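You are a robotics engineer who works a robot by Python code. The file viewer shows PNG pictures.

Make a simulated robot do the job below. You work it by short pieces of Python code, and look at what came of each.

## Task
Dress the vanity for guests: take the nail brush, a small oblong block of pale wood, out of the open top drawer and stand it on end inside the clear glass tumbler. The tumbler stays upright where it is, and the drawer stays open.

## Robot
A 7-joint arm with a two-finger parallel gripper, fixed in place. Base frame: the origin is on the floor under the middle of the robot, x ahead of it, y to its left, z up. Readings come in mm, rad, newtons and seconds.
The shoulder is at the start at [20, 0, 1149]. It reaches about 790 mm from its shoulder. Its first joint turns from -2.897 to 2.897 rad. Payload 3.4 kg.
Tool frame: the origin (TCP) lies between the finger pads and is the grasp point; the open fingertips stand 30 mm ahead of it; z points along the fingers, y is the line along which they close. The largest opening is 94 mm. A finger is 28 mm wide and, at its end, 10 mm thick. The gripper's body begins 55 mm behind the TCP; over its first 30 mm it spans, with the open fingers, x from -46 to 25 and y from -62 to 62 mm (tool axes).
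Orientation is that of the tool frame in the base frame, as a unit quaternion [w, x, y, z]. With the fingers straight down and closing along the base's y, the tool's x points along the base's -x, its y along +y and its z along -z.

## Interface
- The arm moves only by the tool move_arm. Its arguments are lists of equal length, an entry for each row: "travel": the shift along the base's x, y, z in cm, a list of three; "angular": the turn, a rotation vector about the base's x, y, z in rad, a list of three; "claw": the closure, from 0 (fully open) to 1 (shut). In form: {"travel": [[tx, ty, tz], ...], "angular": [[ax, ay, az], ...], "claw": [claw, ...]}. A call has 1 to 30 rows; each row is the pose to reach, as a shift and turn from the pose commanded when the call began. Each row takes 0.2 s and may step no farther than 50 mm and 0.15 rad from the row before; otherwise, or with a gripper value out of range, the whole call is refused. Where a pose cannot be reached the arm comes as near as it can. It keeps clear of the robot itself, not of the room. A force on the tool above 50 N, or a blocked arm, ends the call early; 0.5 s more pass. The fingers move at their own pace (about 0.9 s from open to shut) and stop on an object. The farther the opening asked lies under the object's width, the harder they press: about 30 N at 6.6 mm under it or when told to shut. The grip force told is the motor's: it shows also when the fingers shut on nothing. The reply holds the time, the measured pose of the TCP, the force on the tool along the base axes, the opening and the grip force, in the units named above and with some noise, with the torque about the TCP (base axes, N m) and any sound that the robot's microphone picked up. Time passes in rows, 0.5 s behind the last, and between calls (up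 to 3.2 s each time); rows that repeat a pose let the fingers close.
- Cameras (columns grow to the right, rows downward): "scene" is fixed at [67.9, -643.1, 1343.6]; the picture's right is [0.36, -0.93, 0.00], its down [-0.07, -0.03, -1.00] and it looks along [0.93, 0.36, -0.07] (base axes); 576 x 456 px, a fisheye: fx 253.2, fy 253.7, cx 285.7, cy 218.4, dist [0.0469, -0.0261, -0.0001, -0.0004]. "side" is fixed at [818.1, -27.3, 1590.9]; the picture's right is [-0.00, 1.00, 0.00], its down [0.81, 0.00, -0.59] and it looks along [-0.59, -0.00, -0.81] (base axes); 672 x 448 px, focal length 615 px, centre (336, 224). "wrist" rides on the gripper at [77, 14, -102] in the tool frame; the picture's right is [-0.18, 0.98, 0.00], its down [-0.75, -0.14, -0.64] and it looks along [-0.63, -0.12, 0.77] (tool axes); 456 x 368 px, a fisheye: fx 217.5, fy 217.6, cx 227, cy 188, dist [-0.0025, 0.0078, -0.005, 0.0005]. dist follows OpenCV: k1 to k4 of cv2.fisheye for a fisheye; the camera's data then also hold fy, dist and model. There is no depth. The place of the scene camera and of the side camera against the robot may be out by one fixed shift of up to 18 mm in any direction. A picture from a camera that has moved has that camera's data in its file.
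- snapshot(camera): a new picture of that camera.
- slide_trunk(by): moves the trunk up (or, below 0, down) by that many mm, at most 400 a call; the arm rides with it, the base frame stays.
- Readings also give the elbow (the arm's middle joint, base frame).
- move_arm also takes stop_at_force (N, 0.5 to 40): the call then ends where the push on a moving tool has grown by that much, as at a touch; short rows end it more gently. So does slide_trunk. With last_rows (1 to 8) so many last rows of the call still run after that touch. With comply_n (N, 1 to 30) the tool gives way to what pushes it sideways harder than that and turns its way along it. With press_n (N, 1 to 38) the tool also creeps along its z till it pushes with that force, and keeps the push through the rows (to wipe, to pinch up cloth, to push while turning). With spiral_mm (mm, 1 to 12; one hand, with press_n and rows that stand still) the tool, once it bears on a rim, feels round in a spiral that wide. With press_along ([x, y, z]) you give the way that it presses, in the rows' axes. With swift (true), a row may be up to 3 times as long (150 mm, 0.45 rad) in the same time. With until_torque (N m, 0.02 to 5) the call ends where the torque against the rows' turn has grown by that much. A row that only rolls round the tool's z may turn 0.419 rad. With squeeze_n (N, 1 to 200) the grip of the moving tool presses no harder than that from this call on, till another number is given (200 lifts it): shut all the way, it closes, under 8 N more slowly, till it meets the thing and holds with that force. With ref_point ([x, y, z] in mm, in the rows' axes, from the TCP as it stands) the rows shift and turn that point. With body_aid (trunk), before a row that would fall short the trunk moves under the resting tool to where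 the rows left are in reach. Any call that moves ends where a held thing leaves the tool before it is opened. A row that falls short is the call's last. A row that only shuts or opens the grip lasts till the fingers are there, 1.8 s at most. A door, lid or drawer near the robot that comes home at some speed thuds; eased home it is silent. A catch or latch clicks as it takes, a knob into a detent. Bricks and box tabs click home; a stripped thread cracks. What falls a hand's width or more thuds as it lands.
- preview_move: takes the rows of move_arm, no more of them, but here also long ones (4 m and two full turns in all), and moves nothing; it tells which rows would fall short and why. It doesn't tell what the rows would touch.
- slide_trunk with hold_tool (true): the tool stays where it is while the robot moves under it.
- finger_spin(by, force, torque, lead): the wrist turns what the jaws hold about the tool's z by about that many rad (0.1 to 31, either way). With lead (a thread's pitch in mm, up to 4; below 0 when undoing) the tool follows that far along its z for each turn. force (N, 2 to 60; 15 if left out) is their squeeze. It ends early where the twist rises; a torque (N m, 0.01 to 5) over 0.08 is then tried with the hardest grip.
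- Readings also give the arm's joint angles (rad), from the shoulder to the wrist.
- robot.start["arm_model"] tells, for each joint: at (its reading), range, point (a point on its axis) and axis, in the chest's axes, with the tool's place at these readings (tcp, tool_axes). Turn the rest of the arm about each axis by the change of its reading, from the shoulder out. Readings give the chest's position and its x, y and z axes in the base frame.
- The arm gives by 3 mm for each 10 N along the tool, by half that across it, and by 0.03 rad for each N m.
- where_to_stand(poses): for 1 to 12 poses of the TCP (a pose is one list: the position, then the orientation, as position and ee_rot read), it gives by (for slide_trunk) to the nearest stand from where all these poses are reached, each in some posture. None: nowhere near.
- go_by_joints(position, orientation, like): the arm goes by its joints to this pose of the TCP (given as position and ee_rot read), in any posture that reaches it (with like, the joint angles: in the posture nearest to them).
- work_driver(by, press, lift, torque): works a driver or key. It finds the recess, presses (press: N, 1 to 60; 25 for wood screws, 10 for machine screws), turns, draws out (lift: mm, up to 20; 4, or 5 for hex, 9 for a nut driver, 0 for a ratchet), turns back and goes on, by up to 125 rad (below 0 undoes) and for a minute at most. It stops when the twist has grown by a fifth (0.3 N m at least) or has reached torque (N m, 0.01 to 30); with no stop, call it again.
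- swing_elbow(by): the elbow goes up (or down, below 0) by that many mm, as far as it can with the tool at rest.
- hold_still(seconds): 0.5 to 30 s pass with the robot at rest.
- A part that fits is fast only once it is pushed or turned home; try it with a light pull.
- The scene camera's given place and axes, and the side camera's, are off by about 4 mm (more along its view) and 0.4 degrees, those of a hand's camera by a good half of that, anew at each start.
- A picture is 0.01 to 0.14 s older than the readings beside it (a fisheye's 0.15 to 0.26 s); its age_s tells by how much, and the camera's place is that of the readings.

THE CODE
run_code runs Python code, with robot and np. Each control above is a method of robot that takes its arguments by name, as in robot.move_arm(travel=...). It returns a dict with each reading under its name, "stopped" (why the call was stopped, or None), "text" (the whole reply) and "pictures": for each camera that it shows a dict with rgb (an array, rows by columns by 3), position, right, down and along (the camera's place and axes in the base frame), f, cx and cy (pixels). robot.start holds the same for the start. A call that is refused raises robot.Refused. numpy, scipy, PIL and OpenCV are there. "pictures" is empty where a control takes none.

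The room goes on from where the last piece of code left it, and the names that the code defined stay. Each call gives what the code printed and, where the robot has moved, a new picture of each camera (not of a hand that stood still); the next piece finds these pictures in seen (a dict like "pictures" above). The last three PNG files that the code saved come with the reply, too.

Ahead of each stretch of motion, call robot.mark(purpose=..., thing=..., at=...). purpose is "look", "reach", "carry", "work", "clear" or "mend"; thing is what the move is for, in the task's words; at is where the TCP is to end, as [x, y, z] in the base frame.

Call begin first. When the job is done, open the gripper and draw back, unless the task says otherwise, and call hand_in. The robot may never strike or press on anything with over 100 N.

Request:
begin()

```text
The code runs in /workdir/runs/start0.
t: 0.0
position: [387.8, -115.1, 1103.7]
ee_rot: [-0.001, -0.001, 1.0, 0.0]
ft_force: [0.3, -0.6, -0.6]
wrist_torque: [-0.01, 0.0, 0.02]
finger_gap: 94.2
gripper_force: 0.2
joint angles: [0.117, 0.41, -0.302, 1.796, -0.202, 0.941, -0.23]
elbow: [175.6, -28.1, 1429.1]
trunk travel left (down, up): [-269.0, 117.0]
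chest position: [1.4, 0.7, 1148.5]
chest axes: [[1.0, 0.0004, -0.0014], [-0.0004, 1.0, -0.0004], [0.0014, 0.0004, 1.0]]
at 0 s; pictures: scene, wrist, side
```

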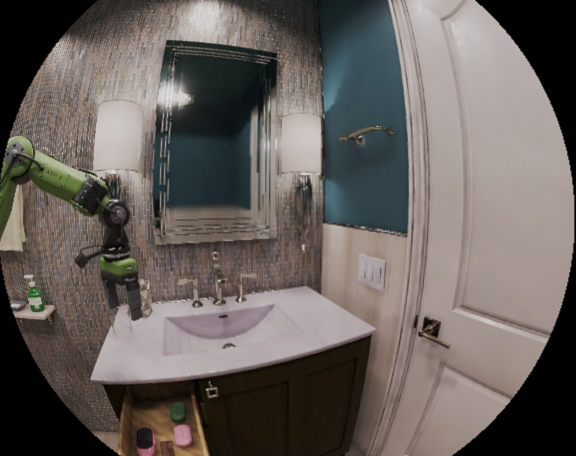

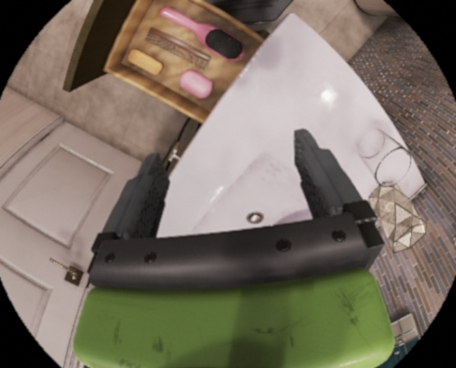

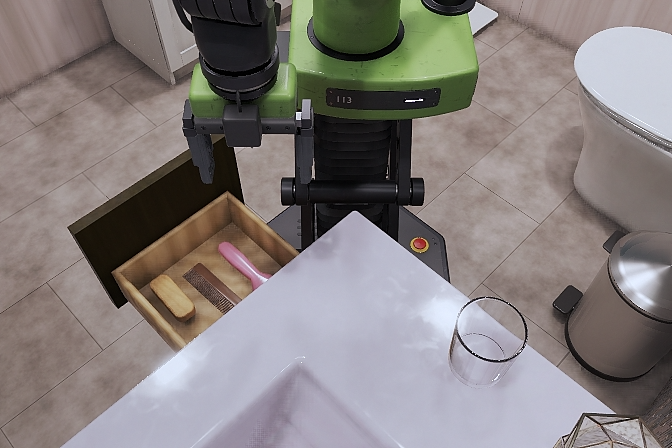

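```python
from PIL import Image
import cv2
S=robot.start
print({k:v for k,v in S.items() if k not in('pictures',)})
for k,p in S['pictures'].items():
    print(k,{a:b for a,b in p.items() if a!='rgb'})
def crop(p,box,s,name):
    im=Image.fromarray(p['rgb']).crop(box); im=im.resize((im.width*s,im.height*s),Image.BICUBIC); im.save(name)
P=S['pictures']
crop(P['side'],(100,180,320,360),5,'a.png')
crop(P['wrist'],(80,0,280,140),5,'b.png')
crop(P['scene'],(80,270,260,456),5,'c.png')
```

```text
{'stopped': None, 'text': 't: 0.0\nposition: [387.8, -115.1, 1103.7]\nee_rot: [-0.001, -0.001, 1.0, 0.0]\nft_force: [0.3, -0.6, -0.6]\nwrist_torque: [-0.01, 0.0, 0.02]\nfinger_gap: 94.2\ngripper_force: 0.2\njoint angles: [0.117, 0.41, -0.302, 1.796, -0.202, 0.941, -0.23]\nelbow: [175.6, -28.1, 1429.1]\ntrunk travel left (down, up): [-269.0, 117.0]\nchest position: [1.4, 0.7, 1148.5]\nchest axes: [[1.0, 0.0004, -0.0014], [-0.0004, 1.0, -0.0004], [0.0014, 0.0004, 1.0]]', 't': 0.0, 'position': [387.8, -115.1, 1103.7], 'ee_rot': [-0.001, -0.001, 1.0, 0.0], 'ft_force': [0.3, -0.6, -0.6], 'wrist_torque': [-0.01, 0.0, 0.02], 'finger_gap': 94.2, 'gripper_force': 0.2, 'joint angles': [0.117, 0.41, -0.302, 1.796, -0.202, 0.941, -0.23], 'elbow': [175.6, -28.1, 1429.1], 'trunk travel left (down, up)': [-269.0, 117.0], 'chest position': [1.4, 0.7, 1148.5], 'chest axes': [[1.0, 0.0004, -0.0014], [-0.0004, 1.0, -0.0004], [0.0014, 0.0004, 1.0]], 'arm_model': {'at': [0.11659, 0.41068, -0.30142, 1.79664, -0.20263, 0.94056, -0.23003], 'range': [[-2.86234, 2.86234], [-1.46608, 2.05949], [-2.56563, 2.56563], [0.03491, 2.56563], [-1.46608, 1.46608], [-2.00713, 2.00713], [-3.00197, 3.00197]], 'point': [[18.7, -0.4, -153.5], [18.5, -0.4, 0.8], [56.6, -5.0, 89.4], [174.5, -29.2, 283.0], [328.7, -103.5, 204.1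], [385.3, -116.6, 161.9], [385.4, -116.6, 91.9]], 'axis': [[0.0013, 0.0004, -1.0], [0.1163, 0.9932, 0.0005], [0.3954, -0.0468, 0.9173], [0.3815, 0.9168, -0.1177], [-0.5725, 0.1344, -0.8088], [0.2276, 0.9738, 0.0008], [0.0018, 0.0004, -1.0]], 'slides': [False, False, False, False, False, False, False], 'tcp': [385.6, -116.6, -43.1], 'tool_axes': [[-1.0, -0.0003, -0.0018], [-0.0004, 1.0, 0.0004], [0.0018, 0.0004, -1.0]]}}
scene {'position': array([  67.9, -643.1, 1343.6]), 'right': array([ 0.3634, -0.9316,  0.    ]), 'down': array([-0.0683, -0.0266, -0.9973]), 'along': array([ 0.9291,  0.3625, -0.0733]), 'f': 253.2, 'cx': 285.7, 'cy': 218.4, 'fy': 253.7, 'dist': array([ 0.0469, -0.0261, -0.0001, -0.0004]), 'model': 'fisheye', 'age_s': 0.212}
wrist {'position': array([ 310.4, -100.9, 1206.1]), 'right': array([ 0.1831,  0.983 , -0.0013]), 'down': array([ 0.7535, -0.1395,  0.6425]), 'along': array([ 0.6315, -0.1186, -0.7662]), 'f': 217.5, 'cx': 227.0, 'cy': 188.0, 'fy': 217.6, 'dist': array([-0.0025,  0.0078, -0.005 ,  0.0005]), 'model': 'fisheye', 'age_s': 0.196}
side {'position': array([ 818.1,  -27.3, 1590.9]), 'right': array([-5.e-04,  1.e+00,  0.e+00]), 'down': array([ 8.086e-01,  4.000e-04, -5.884e-01]), 'along': array([-5.884e-01, -3.000e-04, -8.086e-01]), 'f': 615.4, 'cx': 336.0, 'cy': 224.0, 'age_s': 0.035}
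at 0 s; pictures: a.png, b.png, c.png
```

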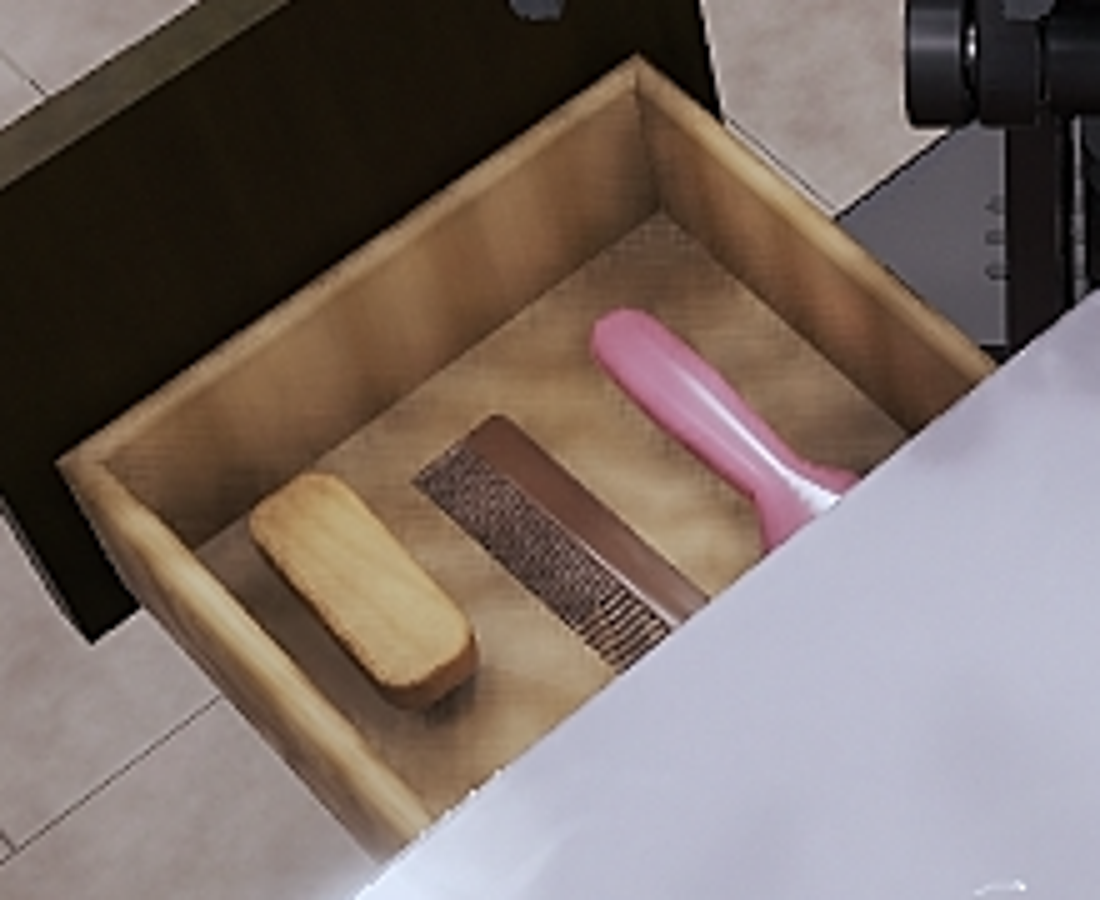

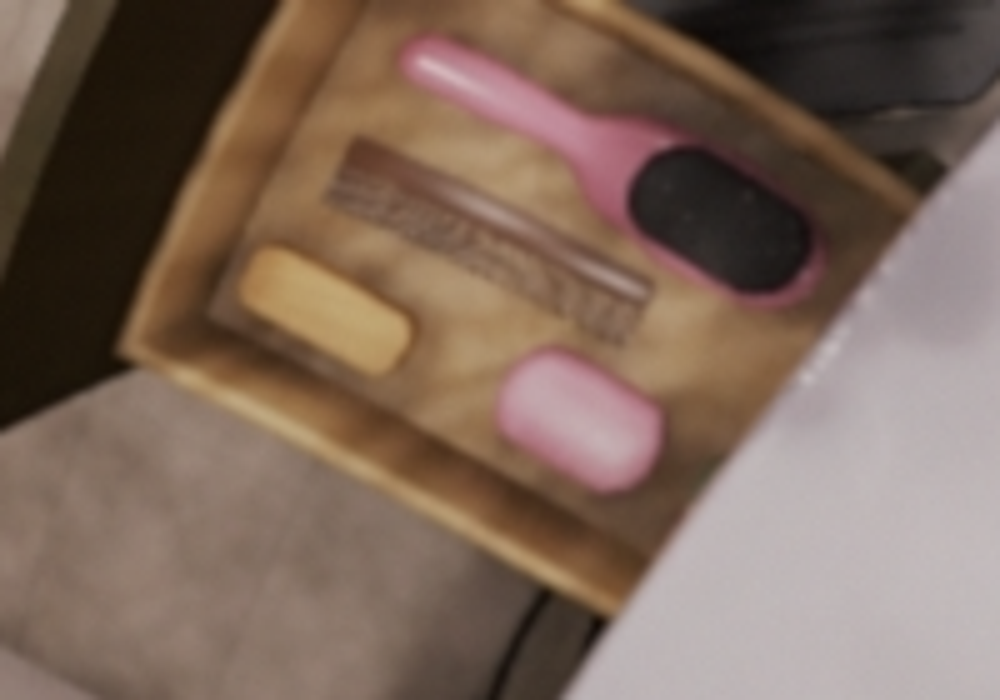

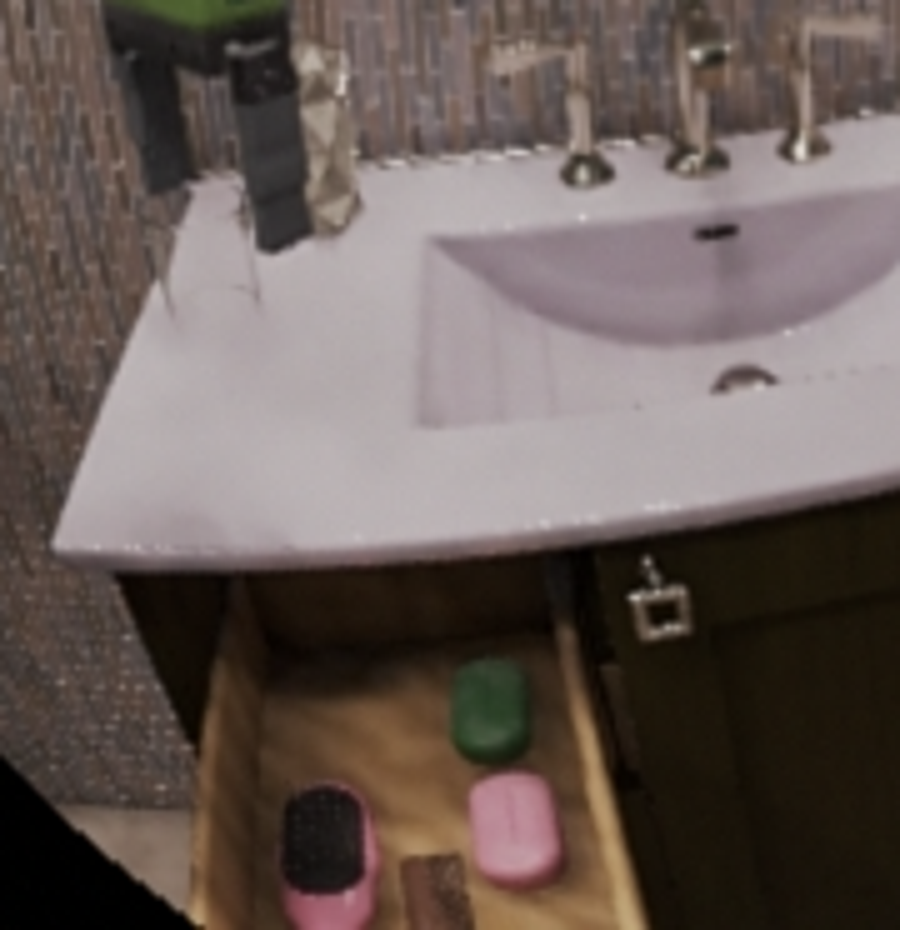

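```python
crop(P['side'],(420,270,672,448),5,'a.png')
crop(P['wrist'],(320,100,456,270),6,'b.png')
crop(P['wrist'],(40,0,320,140),4,'c.png')
```

```text
at 0 s; pictures: a.png, b.png, c.png
```

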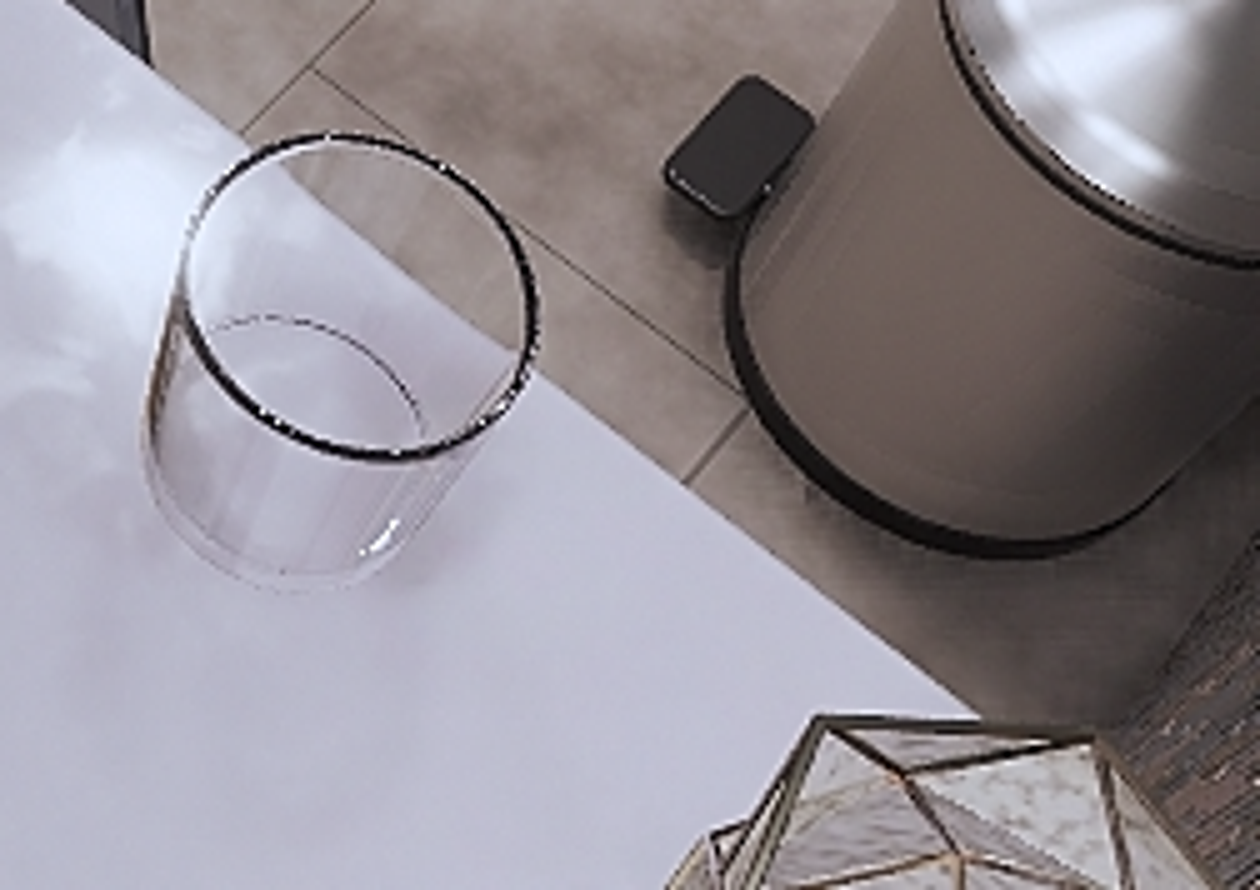

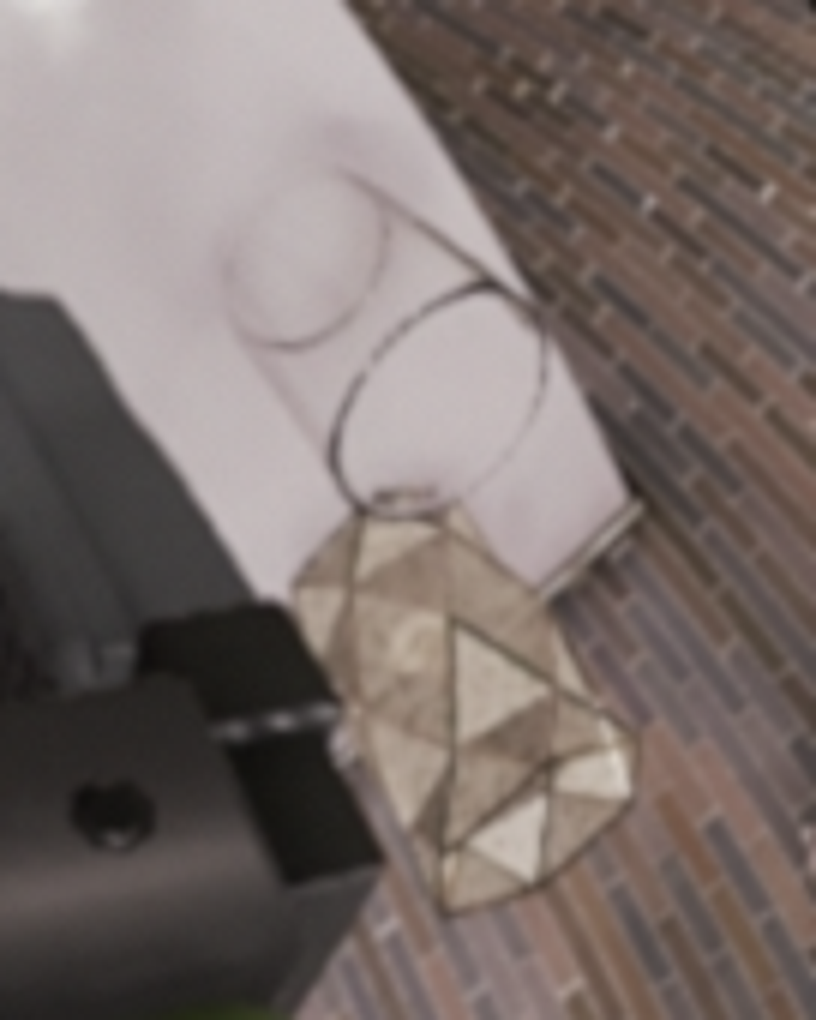

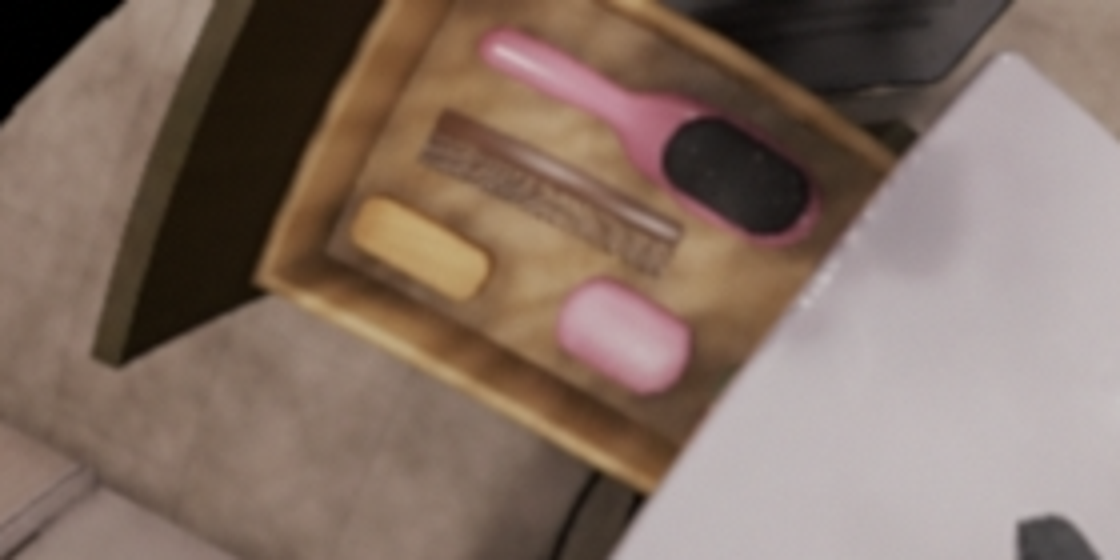

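```python
def ray(p,uv):
    u,v=uv
    if p.get('model')=='fisheye':
        K=np.array([[p['f'],0,p['cx']],[0,p['fy'],p['cy']],[0,0,1.]])
        xd=(u-p['cx'])/p['f']; yd=(v-p['cy'])/p['fy']; td=np.hypot(xd,yd); k=p['dist']; t=td
        for i in range(30):
            f=t*(1+k[0]*t**2+k[1]*t**4+k[2]*t**6+k[3]*t**8)-td
            t-=f/(1+3*k[0]*t**2+5*k[1]*t**4+7*k[2]*t**6+9*k[3]*t**8)
        d=np.array([np.sin(t)*xd/td,np.sin(t)*yd/td,np.cos(t)])
    else:
        d=np.array([(u-p['cx'])/p['f'],(v-p['cy'])/p['f'],1])
    w=d[0]*p['right']+d[1]*p['down']+d[2]*p['along']
    return np.array(p['position'],float),w/np.linalg.norm(w)
def proj(p,X):
    X=np.atleast_2d(X)-p['position']
    x=X@p['right'];y=X@p['down'];z=X@p['along']
    if p.get('model')=='fisheye':
        r=np.hypot(x,y);t=np.arctan2(r,z);k=p['dist'];td=t*(1+k[0]*t**2+k[1]*t**4+k[2]*t**6+k[3]*t**8)
        return np.c_[p['cx']+p['f']*td*x/r,p['cy']+p['fy']*td*y/r]
    return np.c_[p['cx']+p['f']*x/z,p['cy']+p['f']*y/z]
def tri(*obs):
    A=np.zeros((3,3));b=np.zeros(3);rs=[]
    for p,uv in obs:
        o,d=ray(p,uv);M=np.eye(3)-np.outer(d,d);A+=M;b+=M@o;rs.append((o,M))
    X=np.linalg.solve(A,b)
    return X.round(1),[ (M@(X-o)).round(1) for o,M in rs]
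def onz(p,uv,z):
    o,d=ray(p,uv);return (o+d*(z-o[2])/d[2]).round(1)
def c(x0,y0,s): return lambda X,Y:(x0+X/s-.5,y0+Y/s-.5)
sa=c(100,180,5);wb=c(80,0,5);sc=c(80,270,5);sa2=c(420,270,5);wb2=c(320,100,6);wc=c(40,0,4)
sd,wr,se=P['side'],P['wrist'],P['scene']
print('counter corner',tri((sd,(354,210)),(wr,wc(1010,50))),tri((sd,(354,210)),(wr,wc(1010,50)),(se,sc(52,548))))
print('drawer corner top',tri((sd,sa(58,462)),(wr,wb(115,352))))
print('brush ctr',tri((sd,sa(362,580)),(wr,wb(326,310))))
print('comb corner',tri((sd,sa(497,412)),(wr,wb(358,135))))
print('comb corner2',tri((sd,sa(413,483)),(wr,wb(325,200))))
print('hairbrush end',tri((sd,sa(605,320)),(wr,wb(405,50))))
print('front top corner out',tri((sd,(68,227)),(wr,wc(92,355))))
print('front top corner in',tri((sd,(74,234)),(wr,wc(118,367))))
print('rim ctr',tri((sd,sa2(360,296)),(wr,wb2(440,402))))
print('base ctr',tri((sd,sa2(288,447)),(wr,wb2(305,260))))
print('sink corner',tri((sd,(302,357)),(se,sc(418,428))))
print('pink soap',tri((wr,wb(582,418)),(se,sc(515,822))))
print('black',tri((wr,wb(720,220)),(se,sc(325,838))))
print('drain',tri((wr,(255,217)),(se,sc(745,382))))
```

```text
counter corner (array([283.6,  -4.6, 888.2]), [array([ 1.1, -2.8, -0.9]), array([-1.1,  2.8,  0.9])]) (array([277.2,  -2. , 880.2]), [array([ 0.9, -0.5, -0.7]), array([-6.8,  2.9,  1.4]), array([ 5.9, -2.4, -0.7])])
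drawer corner top (array([ 300.5, -385.7,  746.1]), [array([ 0.8,  2.6, -1.6]), array([-0.8, -2.6,  1.6])])
brush ctr (array([ 319.9, -295. ,  706.1]), [array([ 0.2,  1.4, -0.5]), array([-0.2, -1.4,  0.5])])
comb corner (array([ 241.8, -264.4,  686. ]), [array([ 0.2,  1.7, -0.5]), array([-0.2, -1.7,  0.5])])
comb corner2 (array([ 266.7, -290.9,  679.2]), [array([ 0.3,  2.1, -0.8]), array([-0.3, -2.1,  0.8])])
hairbrush end (array([ 211.1, -229.3,  698.2]), [array([ 0. ,  0.8, -0.2]), array([-0. , -0.8,  0.2])])
front top corner out (array([ 298.6, -413.2,  864.9]), [array([ 1.4,  2.6, -2.4]), array([-1.4, -2.6,  2.4])])
front top corner in (array([ 310.3, -401.7,  864. ]), [array([ 1.4,  2.9, -2.5]), array([-1.4, -2.9,  2.5])])
rim ctr (array([511.4, 141.9, 967.1]), [array([ 1.9, -3.6, -1.9]), array([-1.9,  3.6,  1.9])])
base ctr (array([511.9, 140.8, 887.9]), [array([ 1.5, -3.3, -1.5]), array([-1.5,  3.3,  1.5])])
sink corner (array([505.1, -70. , 881.1]), [array([ 0.6, -0.7, -0.2]), array([-0.6,  0.7,  0.2])])
pink soap (array([ 404.5, -193.4,  685.9]), [array([-2.6,  1. , -0.6]), array([ 2.6, -1. ,  0.6])])
black (array([ 322. , -110.7,  681.8]), [array([-4.2,  1.8, -0.2]), array([ 4.2, -1.8,  0.2])])
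drain (array([ 806.5, -107.4,  764.4]), [array([ 1.9, -0.3,  2.1]), array([-1.9,  0.3, -2.1])])
at 0 s; pictures: none, as the robot has not moved
```

```python
from scipy.spatial.transform import Rotation as R
def Rq(q): return R.from_quat([q[1],q[2],q[3],q[0]])
def qR(r):
    q=r.as_quat(); return [q[3],q[0],q[1],q[2]]
from PIL import ImageDraw
def overlay(p,box,s,name,pts=(),lines=()):
    im=Image.fromarray(p['rgb']).crop(box); im=im.resize((im.width*s,im.height*s),Image.BICUBIC); d=ImageDraw.Draw(im)
    f=lambda X:(proj(p,X)+.5-np.array(box[:2]))*s
    if len(pts):
        for u,v in f(np.array(pts)): d.ellipse((u-2,v-2,u+2,v+2),fill='red')
    for L in lines:
        d.line([tuple(a) for a in f(np.array(L))],fill='cyan',width=1)
    im.save(name)
def tips(r):
    Rm=Rq(r['ee_rot']);g=r['finger_gap']/2
    return [[np.array(r['position'])+Rm.apply([x,sg*y,30]) for x,y in((-14,g),(14,g),(14,g+10),(-14,g+10),(-14,g))] for sg in(1,-1)]
overlay(sd,(160,60,340,220),6,'a.png',lines=tips(S))
overlay(se,(70,230,170,340),9,'b.png',lines=tips(S))
overlay(wr,(80,100,400,300),4,'c.png',lines=tips(S))
```

```text
at 0 s; pictures: a.png, b.png, c.png
```

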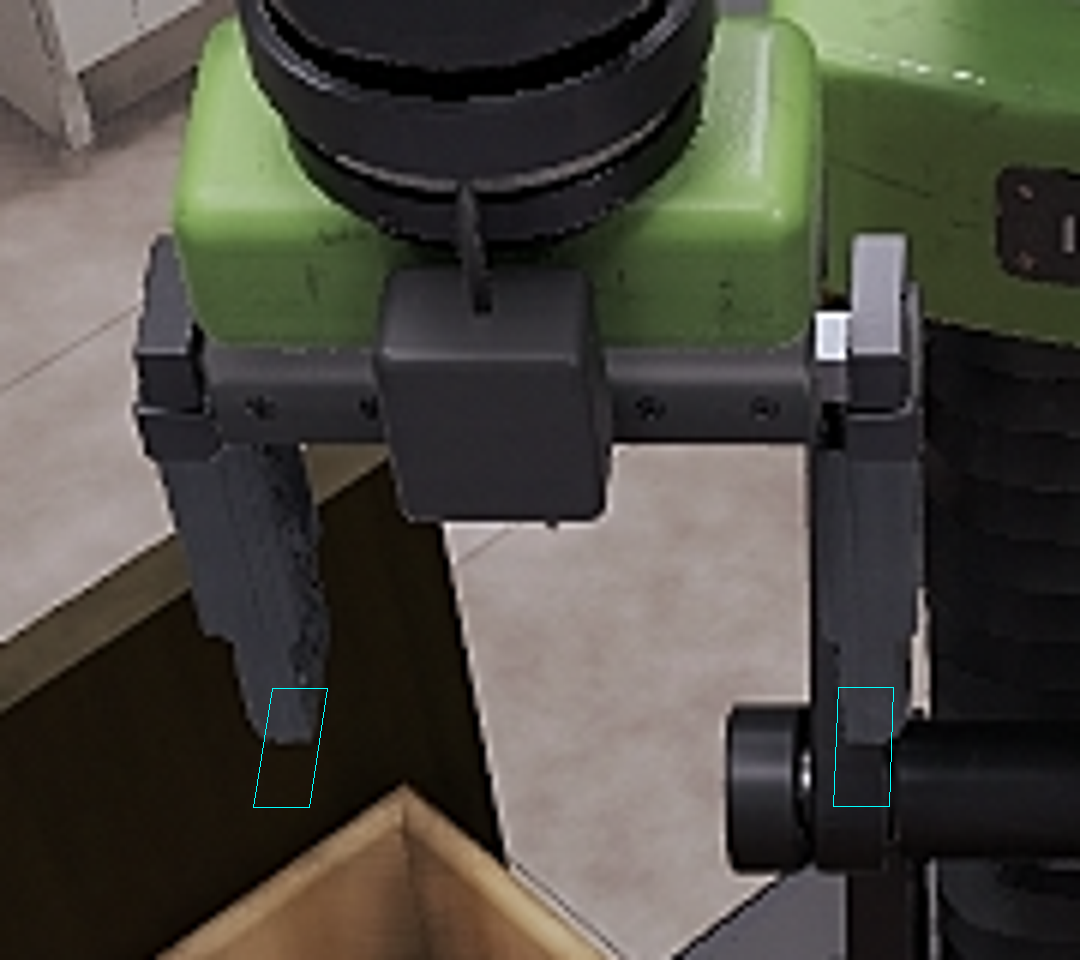

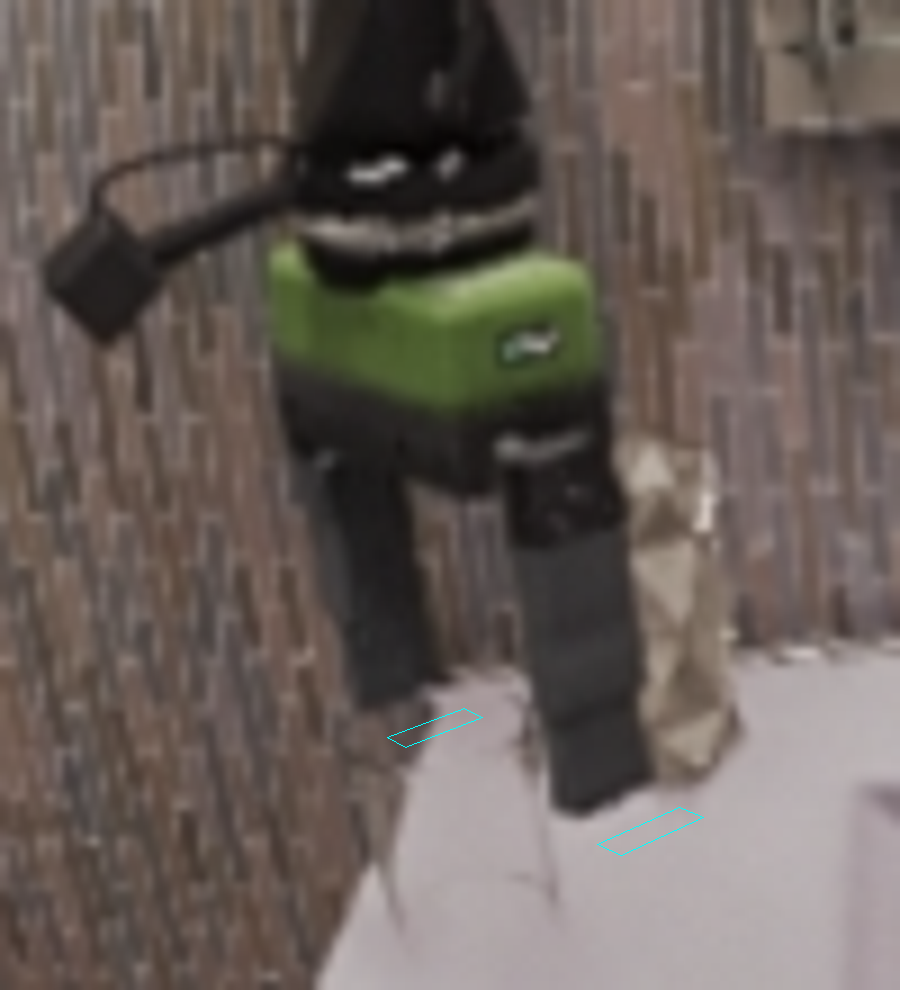

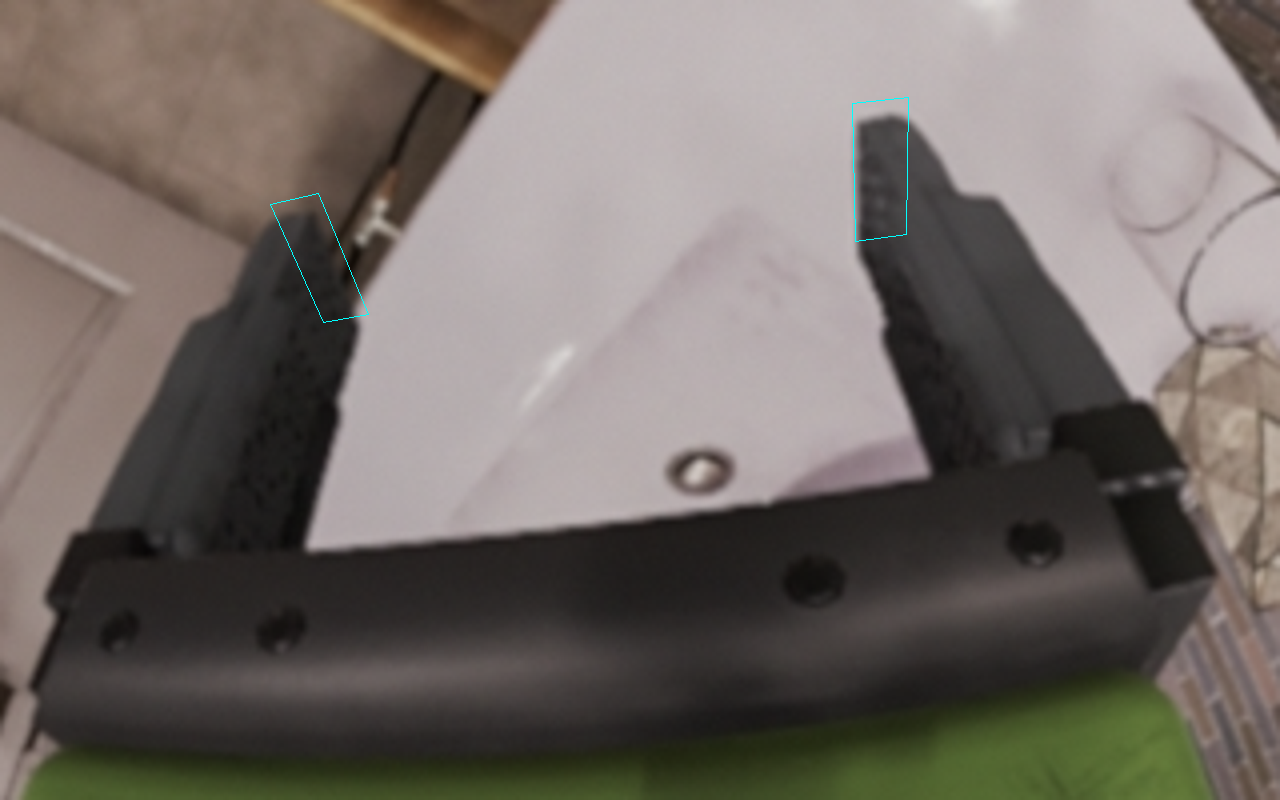

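```python
from scipy.optimize import least_squares
def adj(p,x):
    q=dict(p);r=R.from_rotvec(x[3:6])
    q['position']=np.array(p['position'])+x[:3]
    for k in('right','down','along'): q[k]=r.apply(p[k])
    return q
s3=c(160,60,6);e3=c(70,230,9);w3=c(80,100,4)
pts={'counter':{'sd':(354,210),'wr':wc(1010,48),'se':sc(52,548)},
'dcorner':{'sd':sa(58,462),'wr':wb(115,352)},
'brush':{'sd':sa(362,580),'wr':wb(326,310)},
'comb1':{'sd':sa(497,412),'wr':wb(358,135)},
'comb2':{'sd':sa(413,483),'wr':wb(325,200)},
'fo':{'sd':(68,227),'wr':wc(92,355)},
'fi':{'sd':(74,234),'wr':wc(118,367)},
'rim':{'sd':sa2(360,296),'wr':wb2(440,402)},
'base':{'sd':sa2(288,447),'wr':wb2(305,260),'se':sc(217,310)},
'sink':{'sd':(302,357),'se':sc(418,428),'wr':w3(740,205)},
'soap':{'wr':wb(582,418),'se':sc(515,822)},
'black':{'wr':wb(720,220),'se':sc(325,838)},
'drain':{'wr':w3(701,471),'se':sc(745,383)}}
T0=np.array(S['position']);R0=Rq(S['ee_rot'])
known=[('sd',s3(290,742),(-1,-51,30)),('sd',s3(865,742),(-1,51,30)),('se',e3(603,798),(0,-53,30)),('se',e3(398,696),(0,49,30)),('wr',w3(875,118),(1,51,30)),('wr',w3(298,214),(1,-51,30))]
names=list(pts)
def cams(x): return {'sd':adj(sd,np.r_[x[0:3]+x[3:6],x[6:9]]),'se':adj(se,np.r_[x[0:3]+x[9:12],x[12:15]]),'wr':adj(wr,x[15:21])}
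def res(x):
    C=cams(x);r=[x[:3]/10,x[3:6]/3,x[6:9]/.005,x[9:12]/3,x[12:15]/.005,x[15:18]/1.7,x[18:21]/.003,[(x[21]-12)/2]]
    for i,n in enumerate(names):
        for k,uv in pts[n].items(): r.append((proj(C[k],x[22+3*i:25+3*i])[0]-uv)/.8)
    for k,uv,t in known: r.append((proj(C[k],T0+R0.apply([t[0]*x[21],t[1],t[2]]))[0]-uv)/.8)
    return np.concatenate(r)
C0={'sd':sd,'wr':wr,'se':se}
x0=np.r_[np.zeros(21),12,np.concatenate([tri(*[(C0[k],uv) for k,uv in pts[n].items()])[0] for n in names])]
o=least_squares(res,x0,x_scale='jac');x=o.x
np.set_printoptions(suppress=True,precision=3,linewidth=150)
print(x[:22],o.cost)
sig=np.sqrt(np.diag(np.linalg.inv(o.jac.T@o.jac)))
for i,n in enumerate(names):print(n,x[22+3*i:25+3*i].round(1),sig[22+3*i:25+3*i].round(1))
C=cams(x);xcal=x.copy()
```

```text
[ 7.626 -3.19  -9.379 -0.866 -0.163  0.591  0.002 -0.001 -0.002  1.553 -0.124 -1.436  0.     0.004 -0.001 -1.414  0.59  -1.349 -0.001  0.     0.001
 13.104] 6.522472711192505
counter [280.8  -2.  868.2] [1.4 1.3 2.7]
dcorner [ 299.4 -393.5  726.7] [2.4 3.2 5.8]
brush [ 319.  -301.1  683.9] [2.3 2.5 6.2]
comb1 [ 237.  -271.   658.8] [3.3 2.7 7.5]
comb2 [ 263.4 -297.9  653.8] [3.  2.8 7.2]
fo [ 298.2 -420.7  850.1] [2.  3.1 4.1]
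fi [ 310.1 -409.2  848.9] [2.  3.  4.1]
rim [516.  144.5 958.2] [1.4 1.8 2.3]
base [516.4 143.6 877.4] [1.5 2.  2.7]
sink [511.2 -71.1 870. ] [1.3 1.1 2.5]
soap [ 408.1 -196.6  673.7] [2.3 1.9 5.3]
black [ 324.9 -112.7  670.1] [2.  2.  5.5]
drain [ 820.7 -107.8  746.7] [7.4 2.8 6.5]
at 0 s; pictures: none, as the robot has not moved
```

```python
Sd,Wr,Se=C['sd'],C['wr'],C['se']
print('brush side');B1=np.array([onz(Sd,sa(*a),684) for a in[(250,520),(262,502),(303,474),(332,477),(400,545),(465,612),(470,638),(455,657),(410,686),(385,685),(320,612),(256,540)]]);print(B1)
print('brush wr');B2=np.array([onz(Wr,wb(*a),684) for a in[(240,290),(255,255),(280,245),(345,278),(405,313),(413,332),(395,368),(372,376),(310,342),(248,308)]]);print(B2)
for B in(B1,B2):print(cv2.minAreaRect(B[:,:2].astype('f')))
print('drawer top outer',[onz(Sd,sa(*a),727) for a in[(58,462),(638,53),(995,365),(375,860)]])
print('drawer top inner',[onz(Sd,sa(*a),727) for a in[(103,464),(636,82),(975,385),(430,820)]])
print('drawer wr',[onz(Wr,wb(*a),727) for a in[(115,352),(615,620),(630,590),(915,200)]])
for z in(645,652,660):print('floor corner',onz(Sd,sa(661,210),z),onz(Sd,sa(195,550),z),onz(Wr,wb(208,312),z))
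print('front top',[onz(Sd,a,850) for a in[(68,227),(74,234),(185,148),(190,157),(224,137)]])
print('counter',[onz(Sd,a,870) for a in[(354,210),(299,252),(240,301),(175,355),(62,447),(615,412)]])
rim=np.array([onz(Sd,sa2(*a),958) for a in[(330,132),(445,165),(515,225),(540,310),(510,405),(395,462),(265,422),(190,335),(180,270),(210,190)]])
print(cv2.fitEllipse(rim[:,:2].astype('f')))
b=np.array([onz(Sd,sa2(*a),877) for a in[(210,330),(270,317),(350,343),(420,420),(390,540),(300,575),(200,540),(152,440)]])
print(cv2.fitEllipse(b[:,:2].astype('f')))
print('vase',tri((Sd,sa2(818,718)),(Wr,wb2(455,622))),tri((Sd,sa2(1098,738)),(Wr,wb2(635,742))),tri((Sd,sa2(903,773)),(Wr,wb2(552,765))), onz(Se,sc(330,228),870))
```

```text
brush side
[[ 296.  -342.2  684. ]
 [ 289.  -339.4  684. ]
 [ 278.  -327.4  684. ]
 [ 279.1 -317.3  684. ]
 [ 305.7 -290.3  684. ]
 [ 331.2 -265.1  684. ]
 [ 340.8 -262.1  684. ]
 [ 347.8 -266.1  684. ]
 [ 358.4 -279.2  684. ]
 [ 358.  -287.4  684. ]
 [ 331.1 -312.9  684. ]
 [ 303.8 -338.8  684. ]]
brush wr
[[ 294.  -341.2  684. ]
 [ 279.9 -328.2  684. ]
 [ 279.6 -314.4  684. ]
 [ 306.6 -287.7  684. ]
 [ 332.6 -264.   684. ]
 [ 342.9 -262.8  684. ]
 [ 357.7 -276.5  684. ]
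 [ 358.1 -288.8  684. ]
 [ 331.8 -314.2  684. ]
 [ 304.3 -340.   684. ]]
((317.5743713378906, -301.8794250488281), (93.10420227050781, 34.62238311767578), 43.481136322021484)
((318.29345703125, -301.82550048828125), (91.87770080566406, 36.56787109375), 44.00269317626953)
drawer top outer [array([ 299.6, -393.5,  727. ]), array([ 128.5, -222.6,  727. ]), array([262. , -90.4, 727. ]), array([ 438.6, -269.3,  727. ])]
drawer top inner [array([ 300.3, -378.7,  727. ]), array([ 141.7, -222. ,  727. ]), array([269.9, -96.7, 727. ]), array([ 425.6, -254.8,  727. ])]
drawer wr [array([ 299.5, -393.1,  727. ]), array([ 496.8, -195.2,  727. ]), array([ 483.2, -184.7,  727. ]), array([326.5, -31. , 727. ])]
floor corner [ 138.  -224.5  645. ] [ 285.2 -372.8  645. ] [ 297.8 -380.9  645. ]
floor corner [ 143.1 -223.1  652. ] [ 289.2 -370.2  652. ] [ 297.9 -377.4  652. ]
floor corner [ 149.  -221.4  660. ] [ 293.8 -367.3  660. ] [ 298.1 -373.3  660. ]
front top [array([ 298.2, -420.7,  850. ]), array([ 310.7, -408.8,  850. ]), array([ 141.1, -271.9,  850. ]), array([ 160.6, -261.2,  850. ]), array([ 116.6, -211.5,  850. ])]
counter [array([282.2,  -2.2, 870. ]), array([355.3, -79.7, 870. ]), array([ 432.1, -154.5,  870. ]), array([ 507.8, -228.1,  870. ]), array([ 619.2, -338.9,  870. ]), array([579.7, 298. , 870. ])]
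((514.6538696289062, 144.7855224609375), (79.50237274169922, 81.37593078613281), 51.67274475097656)
((515.3109741210938, 143.37474060058594), (66.23216247558594, 68.00444030761719), 50.984039306640625)
vase (array([618.4, 210.6, 955.5]), [array([  5.8, -12. ,  -6.9]), array([-5.8, 12. ,  6.9])]) (array([ 633.8,  253.1, 1011.9]), [array([ 0.3, -0.4, -0.3]), array([-0.3,  0.4,  0.3])]) (array([ 639.1,  216.5, 1007.6]), [array([ 0.5, -0.8, -0.5]), array([-0.5,  0.8,  0.5])]) [673.1 203.1 870. ]
at 0 s; pictures: none, as the robot has not moved
```

```python
U=np.array([1,1,0])/2**.5;V=np.array([-1,1,0])/2**.5;Z=np.array([0,0,1.])
def uvz(X):X=np.asarray(X);return np.stack([X@U,X@V,X@Z],-1).round(1)
def xyz(u,v,z):return u*U+v*V+z*Z
Rdown=R.from_matrix(np.array([[-1,0,0],[0,1,0],[0,0,-1.]]).T)
def ori(head,pitch): # pitch>0: fingers point forward along heading
    return R.from_euler('z',head,degrees=True)*R.from_euler('y',-pitch,degrees=True)*Rdown
AM=S['arm_model']
def fk(q,ch=np.array(S['chest position'])):
    Rr=R.identity();t=np.zeros(3);ps=[]
    for i in range(7):
        p=np.array(AM['point'][i]);a=np.array(AM['axis'][i]);ps.append(Rr.apply(p)+t+ch)
        r=R.from_rotvec(a*(q[i]-AM['at'][i]));t=Rr.apply(p-r.apply(p))+t;Rr=Rr*r
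    return Rr.apply(AM['tcp'])+t+ch,Rr*R.from_matrix(np.array(AM['tool_axes']).T),np.array(ps)
def ik(p,r,q0):
    lo,hi=np.array(AM['range']).T
    def f(q):
        a,b,_=fk(q);return np.r_[a-p,300*(b*r.inv()).as_rotvec(),1.0*(q-q0)]
    o=least_squares(f,np.clip(q0,lo+.01,hi-.01),bounds=(lo,hi));return o.x,np.linalg.norm(o.fun[:6])
q0=np.array(S['joint angles'])
Rg=ori(44,-22);Pg=xyz(55,-438,692)
Rp=ori(30,68);Pp=np.array([500,135,975.])
for p,r in((Pg+120*Z,Rg),(Pg,Rg),(Pp+110*Z,Rp),(Pp,Rp),(Pp,ori(45,68)),(Pp,ori(15,68)),(Pp,ori(0,68))):
    q,e=ik(p,r,q0);print(q,e,fk(q)[2][[3,5]].round())
    print(robot.preview_move(travel=[list((p-T0)/10)],angular=[list((r*R0.inv()).as_rotvec())],claw=[.5])['text'])
W=T0+205*Z
th=np.linspace(0,2*np.pi,40)
overlay(Se,(0,120,170,330),5,'a.png',lines=[W+40*np.c_[np.cos(th)*.86,-.5*np.cos(th),np.sin(th)]])
```

```text
[ 0.196  1.302 -0.551  1.539 -0.201  0.502 -1.086] 0.004555985538044 [[ 328.  -79. 1207.]
 [ 404. -217. 1002.]]
every row is in reach
[ 0.247  1.65  -0.528  1.207 -0.225  0.481 -0.943] 0.0069471452401122956 [[ 325.  -94. 1095.]
 [ 404. -217.  882.]]
every row is in reach
[ 0.044  0.648  0.032  2.243 -0.69  -0.739 -0.75 ] 0.01949448961892297 [[ 241.   -9. 1385.]
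 [ 335.   40. 1162.]]
every row is in reach
[ 0.16   1.073  0.132  2.173 -0.942 -0.918 -1.211] 0.033708975458594914 [[ 316.  -43. 1273.]
 [ 335.   40. 1052.]]
every row is in reach
[ 0.279  1.096  0.145  2.042 -0.989 -0.522 -1.325] 0.020655119947480535 [[ 311.  -78. 1267.]
 [ 366.    1. 1052.]]
every row is in reach
[-0.324  0.949 -0.017  2.223  0.122 -1.212  0.146] 0.043733399849081214 [[ 287.   89. 1309.]
 [ 316.   86. 1052.]]
every row is in reach
[-0.81   1.094 -0.267  2.167  0.848 -0.873  1.253] 0.04278790888444221 [[ 234.  212. 1268.]
 [ 310.  135. 1052.]]
every row is in reach
at 0 s; pictures: scene, wrist, side, a.png
```

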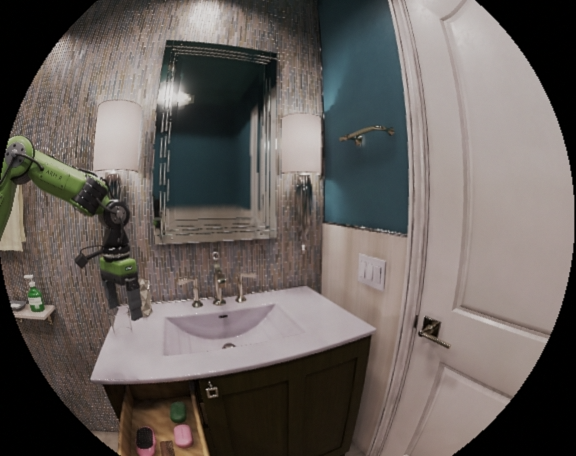

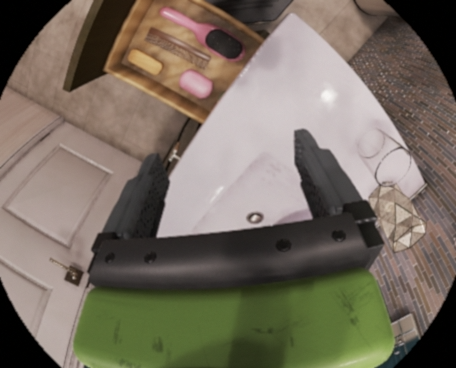

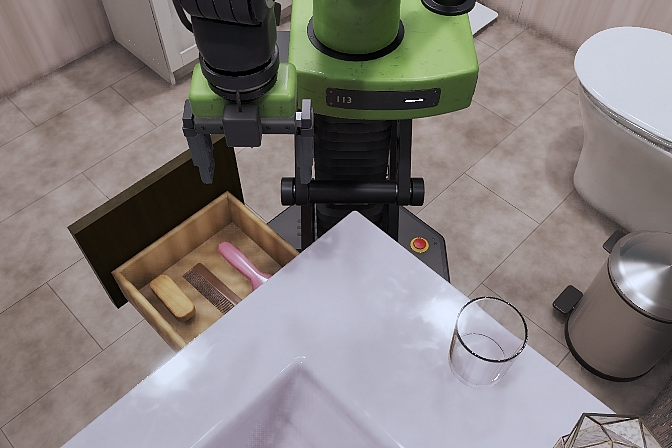

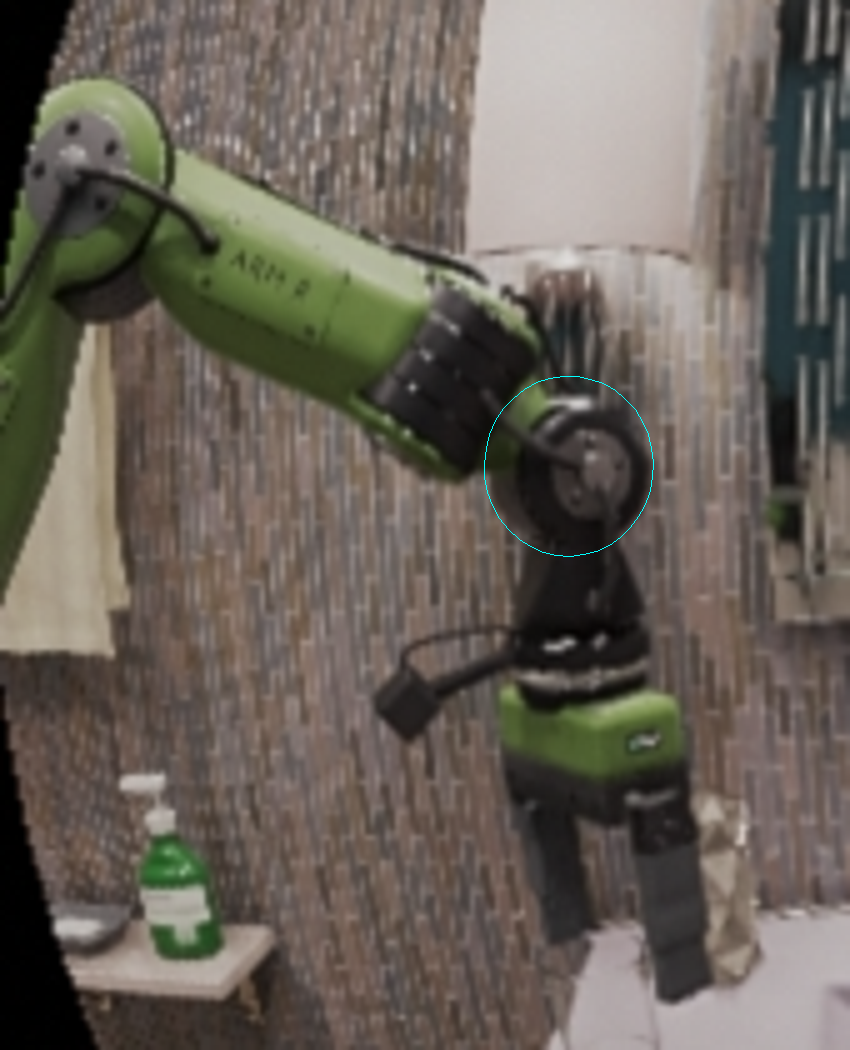

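```python
cmd={'p':T0.copy(),'r':R0,'c':0.}
def ease(n):
    t=np.arange(1,n+1)/n;return t*t*(3-2*t)
def rows(ps,rs,cs):
    return dict(travel=[list(map(float,(p-cmd['p'])/10)) for p in ps],angular=[list(map(float,(r*cmd['r'].inv()).as_rotvec())) for r in rs],claw=[float(a) for a in cs])
def run(ps,rs,cs,**k):
    r=robot.move_arm(**rows(ps,rs,cs),**k)
    if r['stopped']: cmd.update(p=np.array(r['position']),r=Rq(r['ee_rot']),c=cs[-1])
    else: cmd.update(p=np.array(ps[-1]),r=rs[-1],c=cs[-1])
    print(r['text']);return r
def line(p,r=None,cl=None,n=8):
    r=cmd['r'] if r is None else r;cl=cmd['c'] if cl is None else cl
    w=(r*cmd['r'].inv()).as_rotvec();s=ease(n)
    return [cmd['p']+(p-cmd['p'])*a for a in s],[R.from_rotvec(w*a)*cmd['r'] for a in s],[cmd['c']+(cl-cmd['c'])*a for a in s]
Ppre=xyz(57,-438,785)
robot.mark(purpose='reach',thing='nail brush',at=list(map(float,Pg)))
r1=run(*line(Ppre,Rg,.5,13));print(uvz(r1['position']))
```

```text
t: 3.1
position: [348.9, -269.5, 785.2]
ee_rot: [-0.176, -0.365, 0.911, -0.07]
ft_force: [-0.1, 0.0, -0.2]
wrist_torque: [0.02, 0.01, 0.0]
finger_gap: 46.7
gripper_force: 0.2
joint angles: [0.229, 1.354, -0.487, 1.497, -0.147, 0.48, -1.087]
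elbow: [329.2, -86.3, 1190.0]
joints allow a turn about the tool's z of: [4.887, -2.618]
trunk travel left (down, up): [-269.0, 117.0]
chest position: [1.9, 0.2, 1148.5]
chest axes: [[1.0, 0.0, -0.0017], [0.0, 1.0, 0.0], [0.0017, 0.0, 1.0]]
[  56.1 -437.3  785.2]
at 3 s; pictures: scene, wrist, side
```

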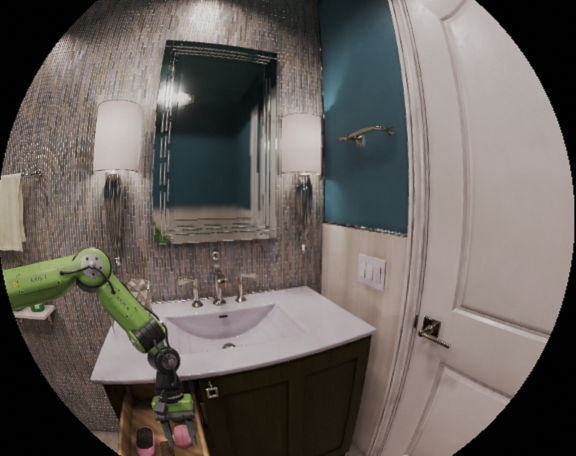

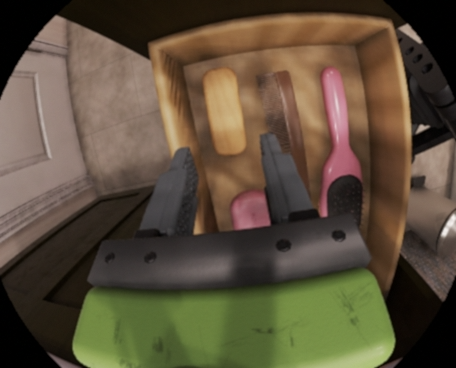

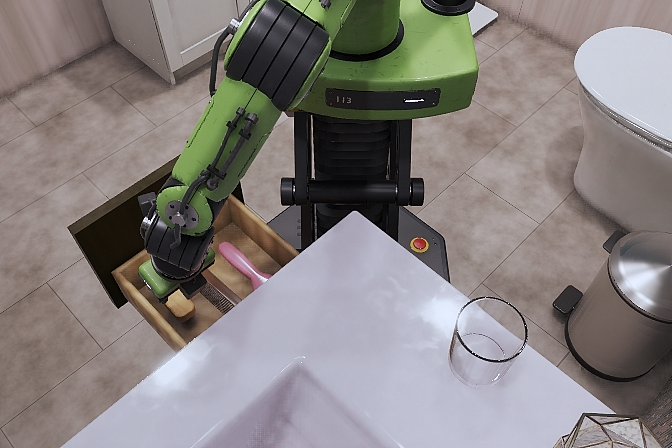

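```python
P1=dict(seen);w1=P1['wrist']
overlay(w1,(135,10,315,190),6,'a.png')
overlay(w1,(135,10,315,190),6,'b.png',pts=list(B1)+list(B2)+[xcal[22+3*i:25+3*i] for i in range(len(names))],lines=tips(r1))
sdx=np.r_[xcal[0:3]+xcal[3:6],xcal[6:9]];sex=np.r_[xcal[0:3]+xcal[9:12],xcal[12:15]]
overlay(adj(P1['side'],sdx),(100,170,280,350),6,'c.png',lines=tips(r1))
```

```text
at 3 s; pictures: a.png, b.png, c.png
```

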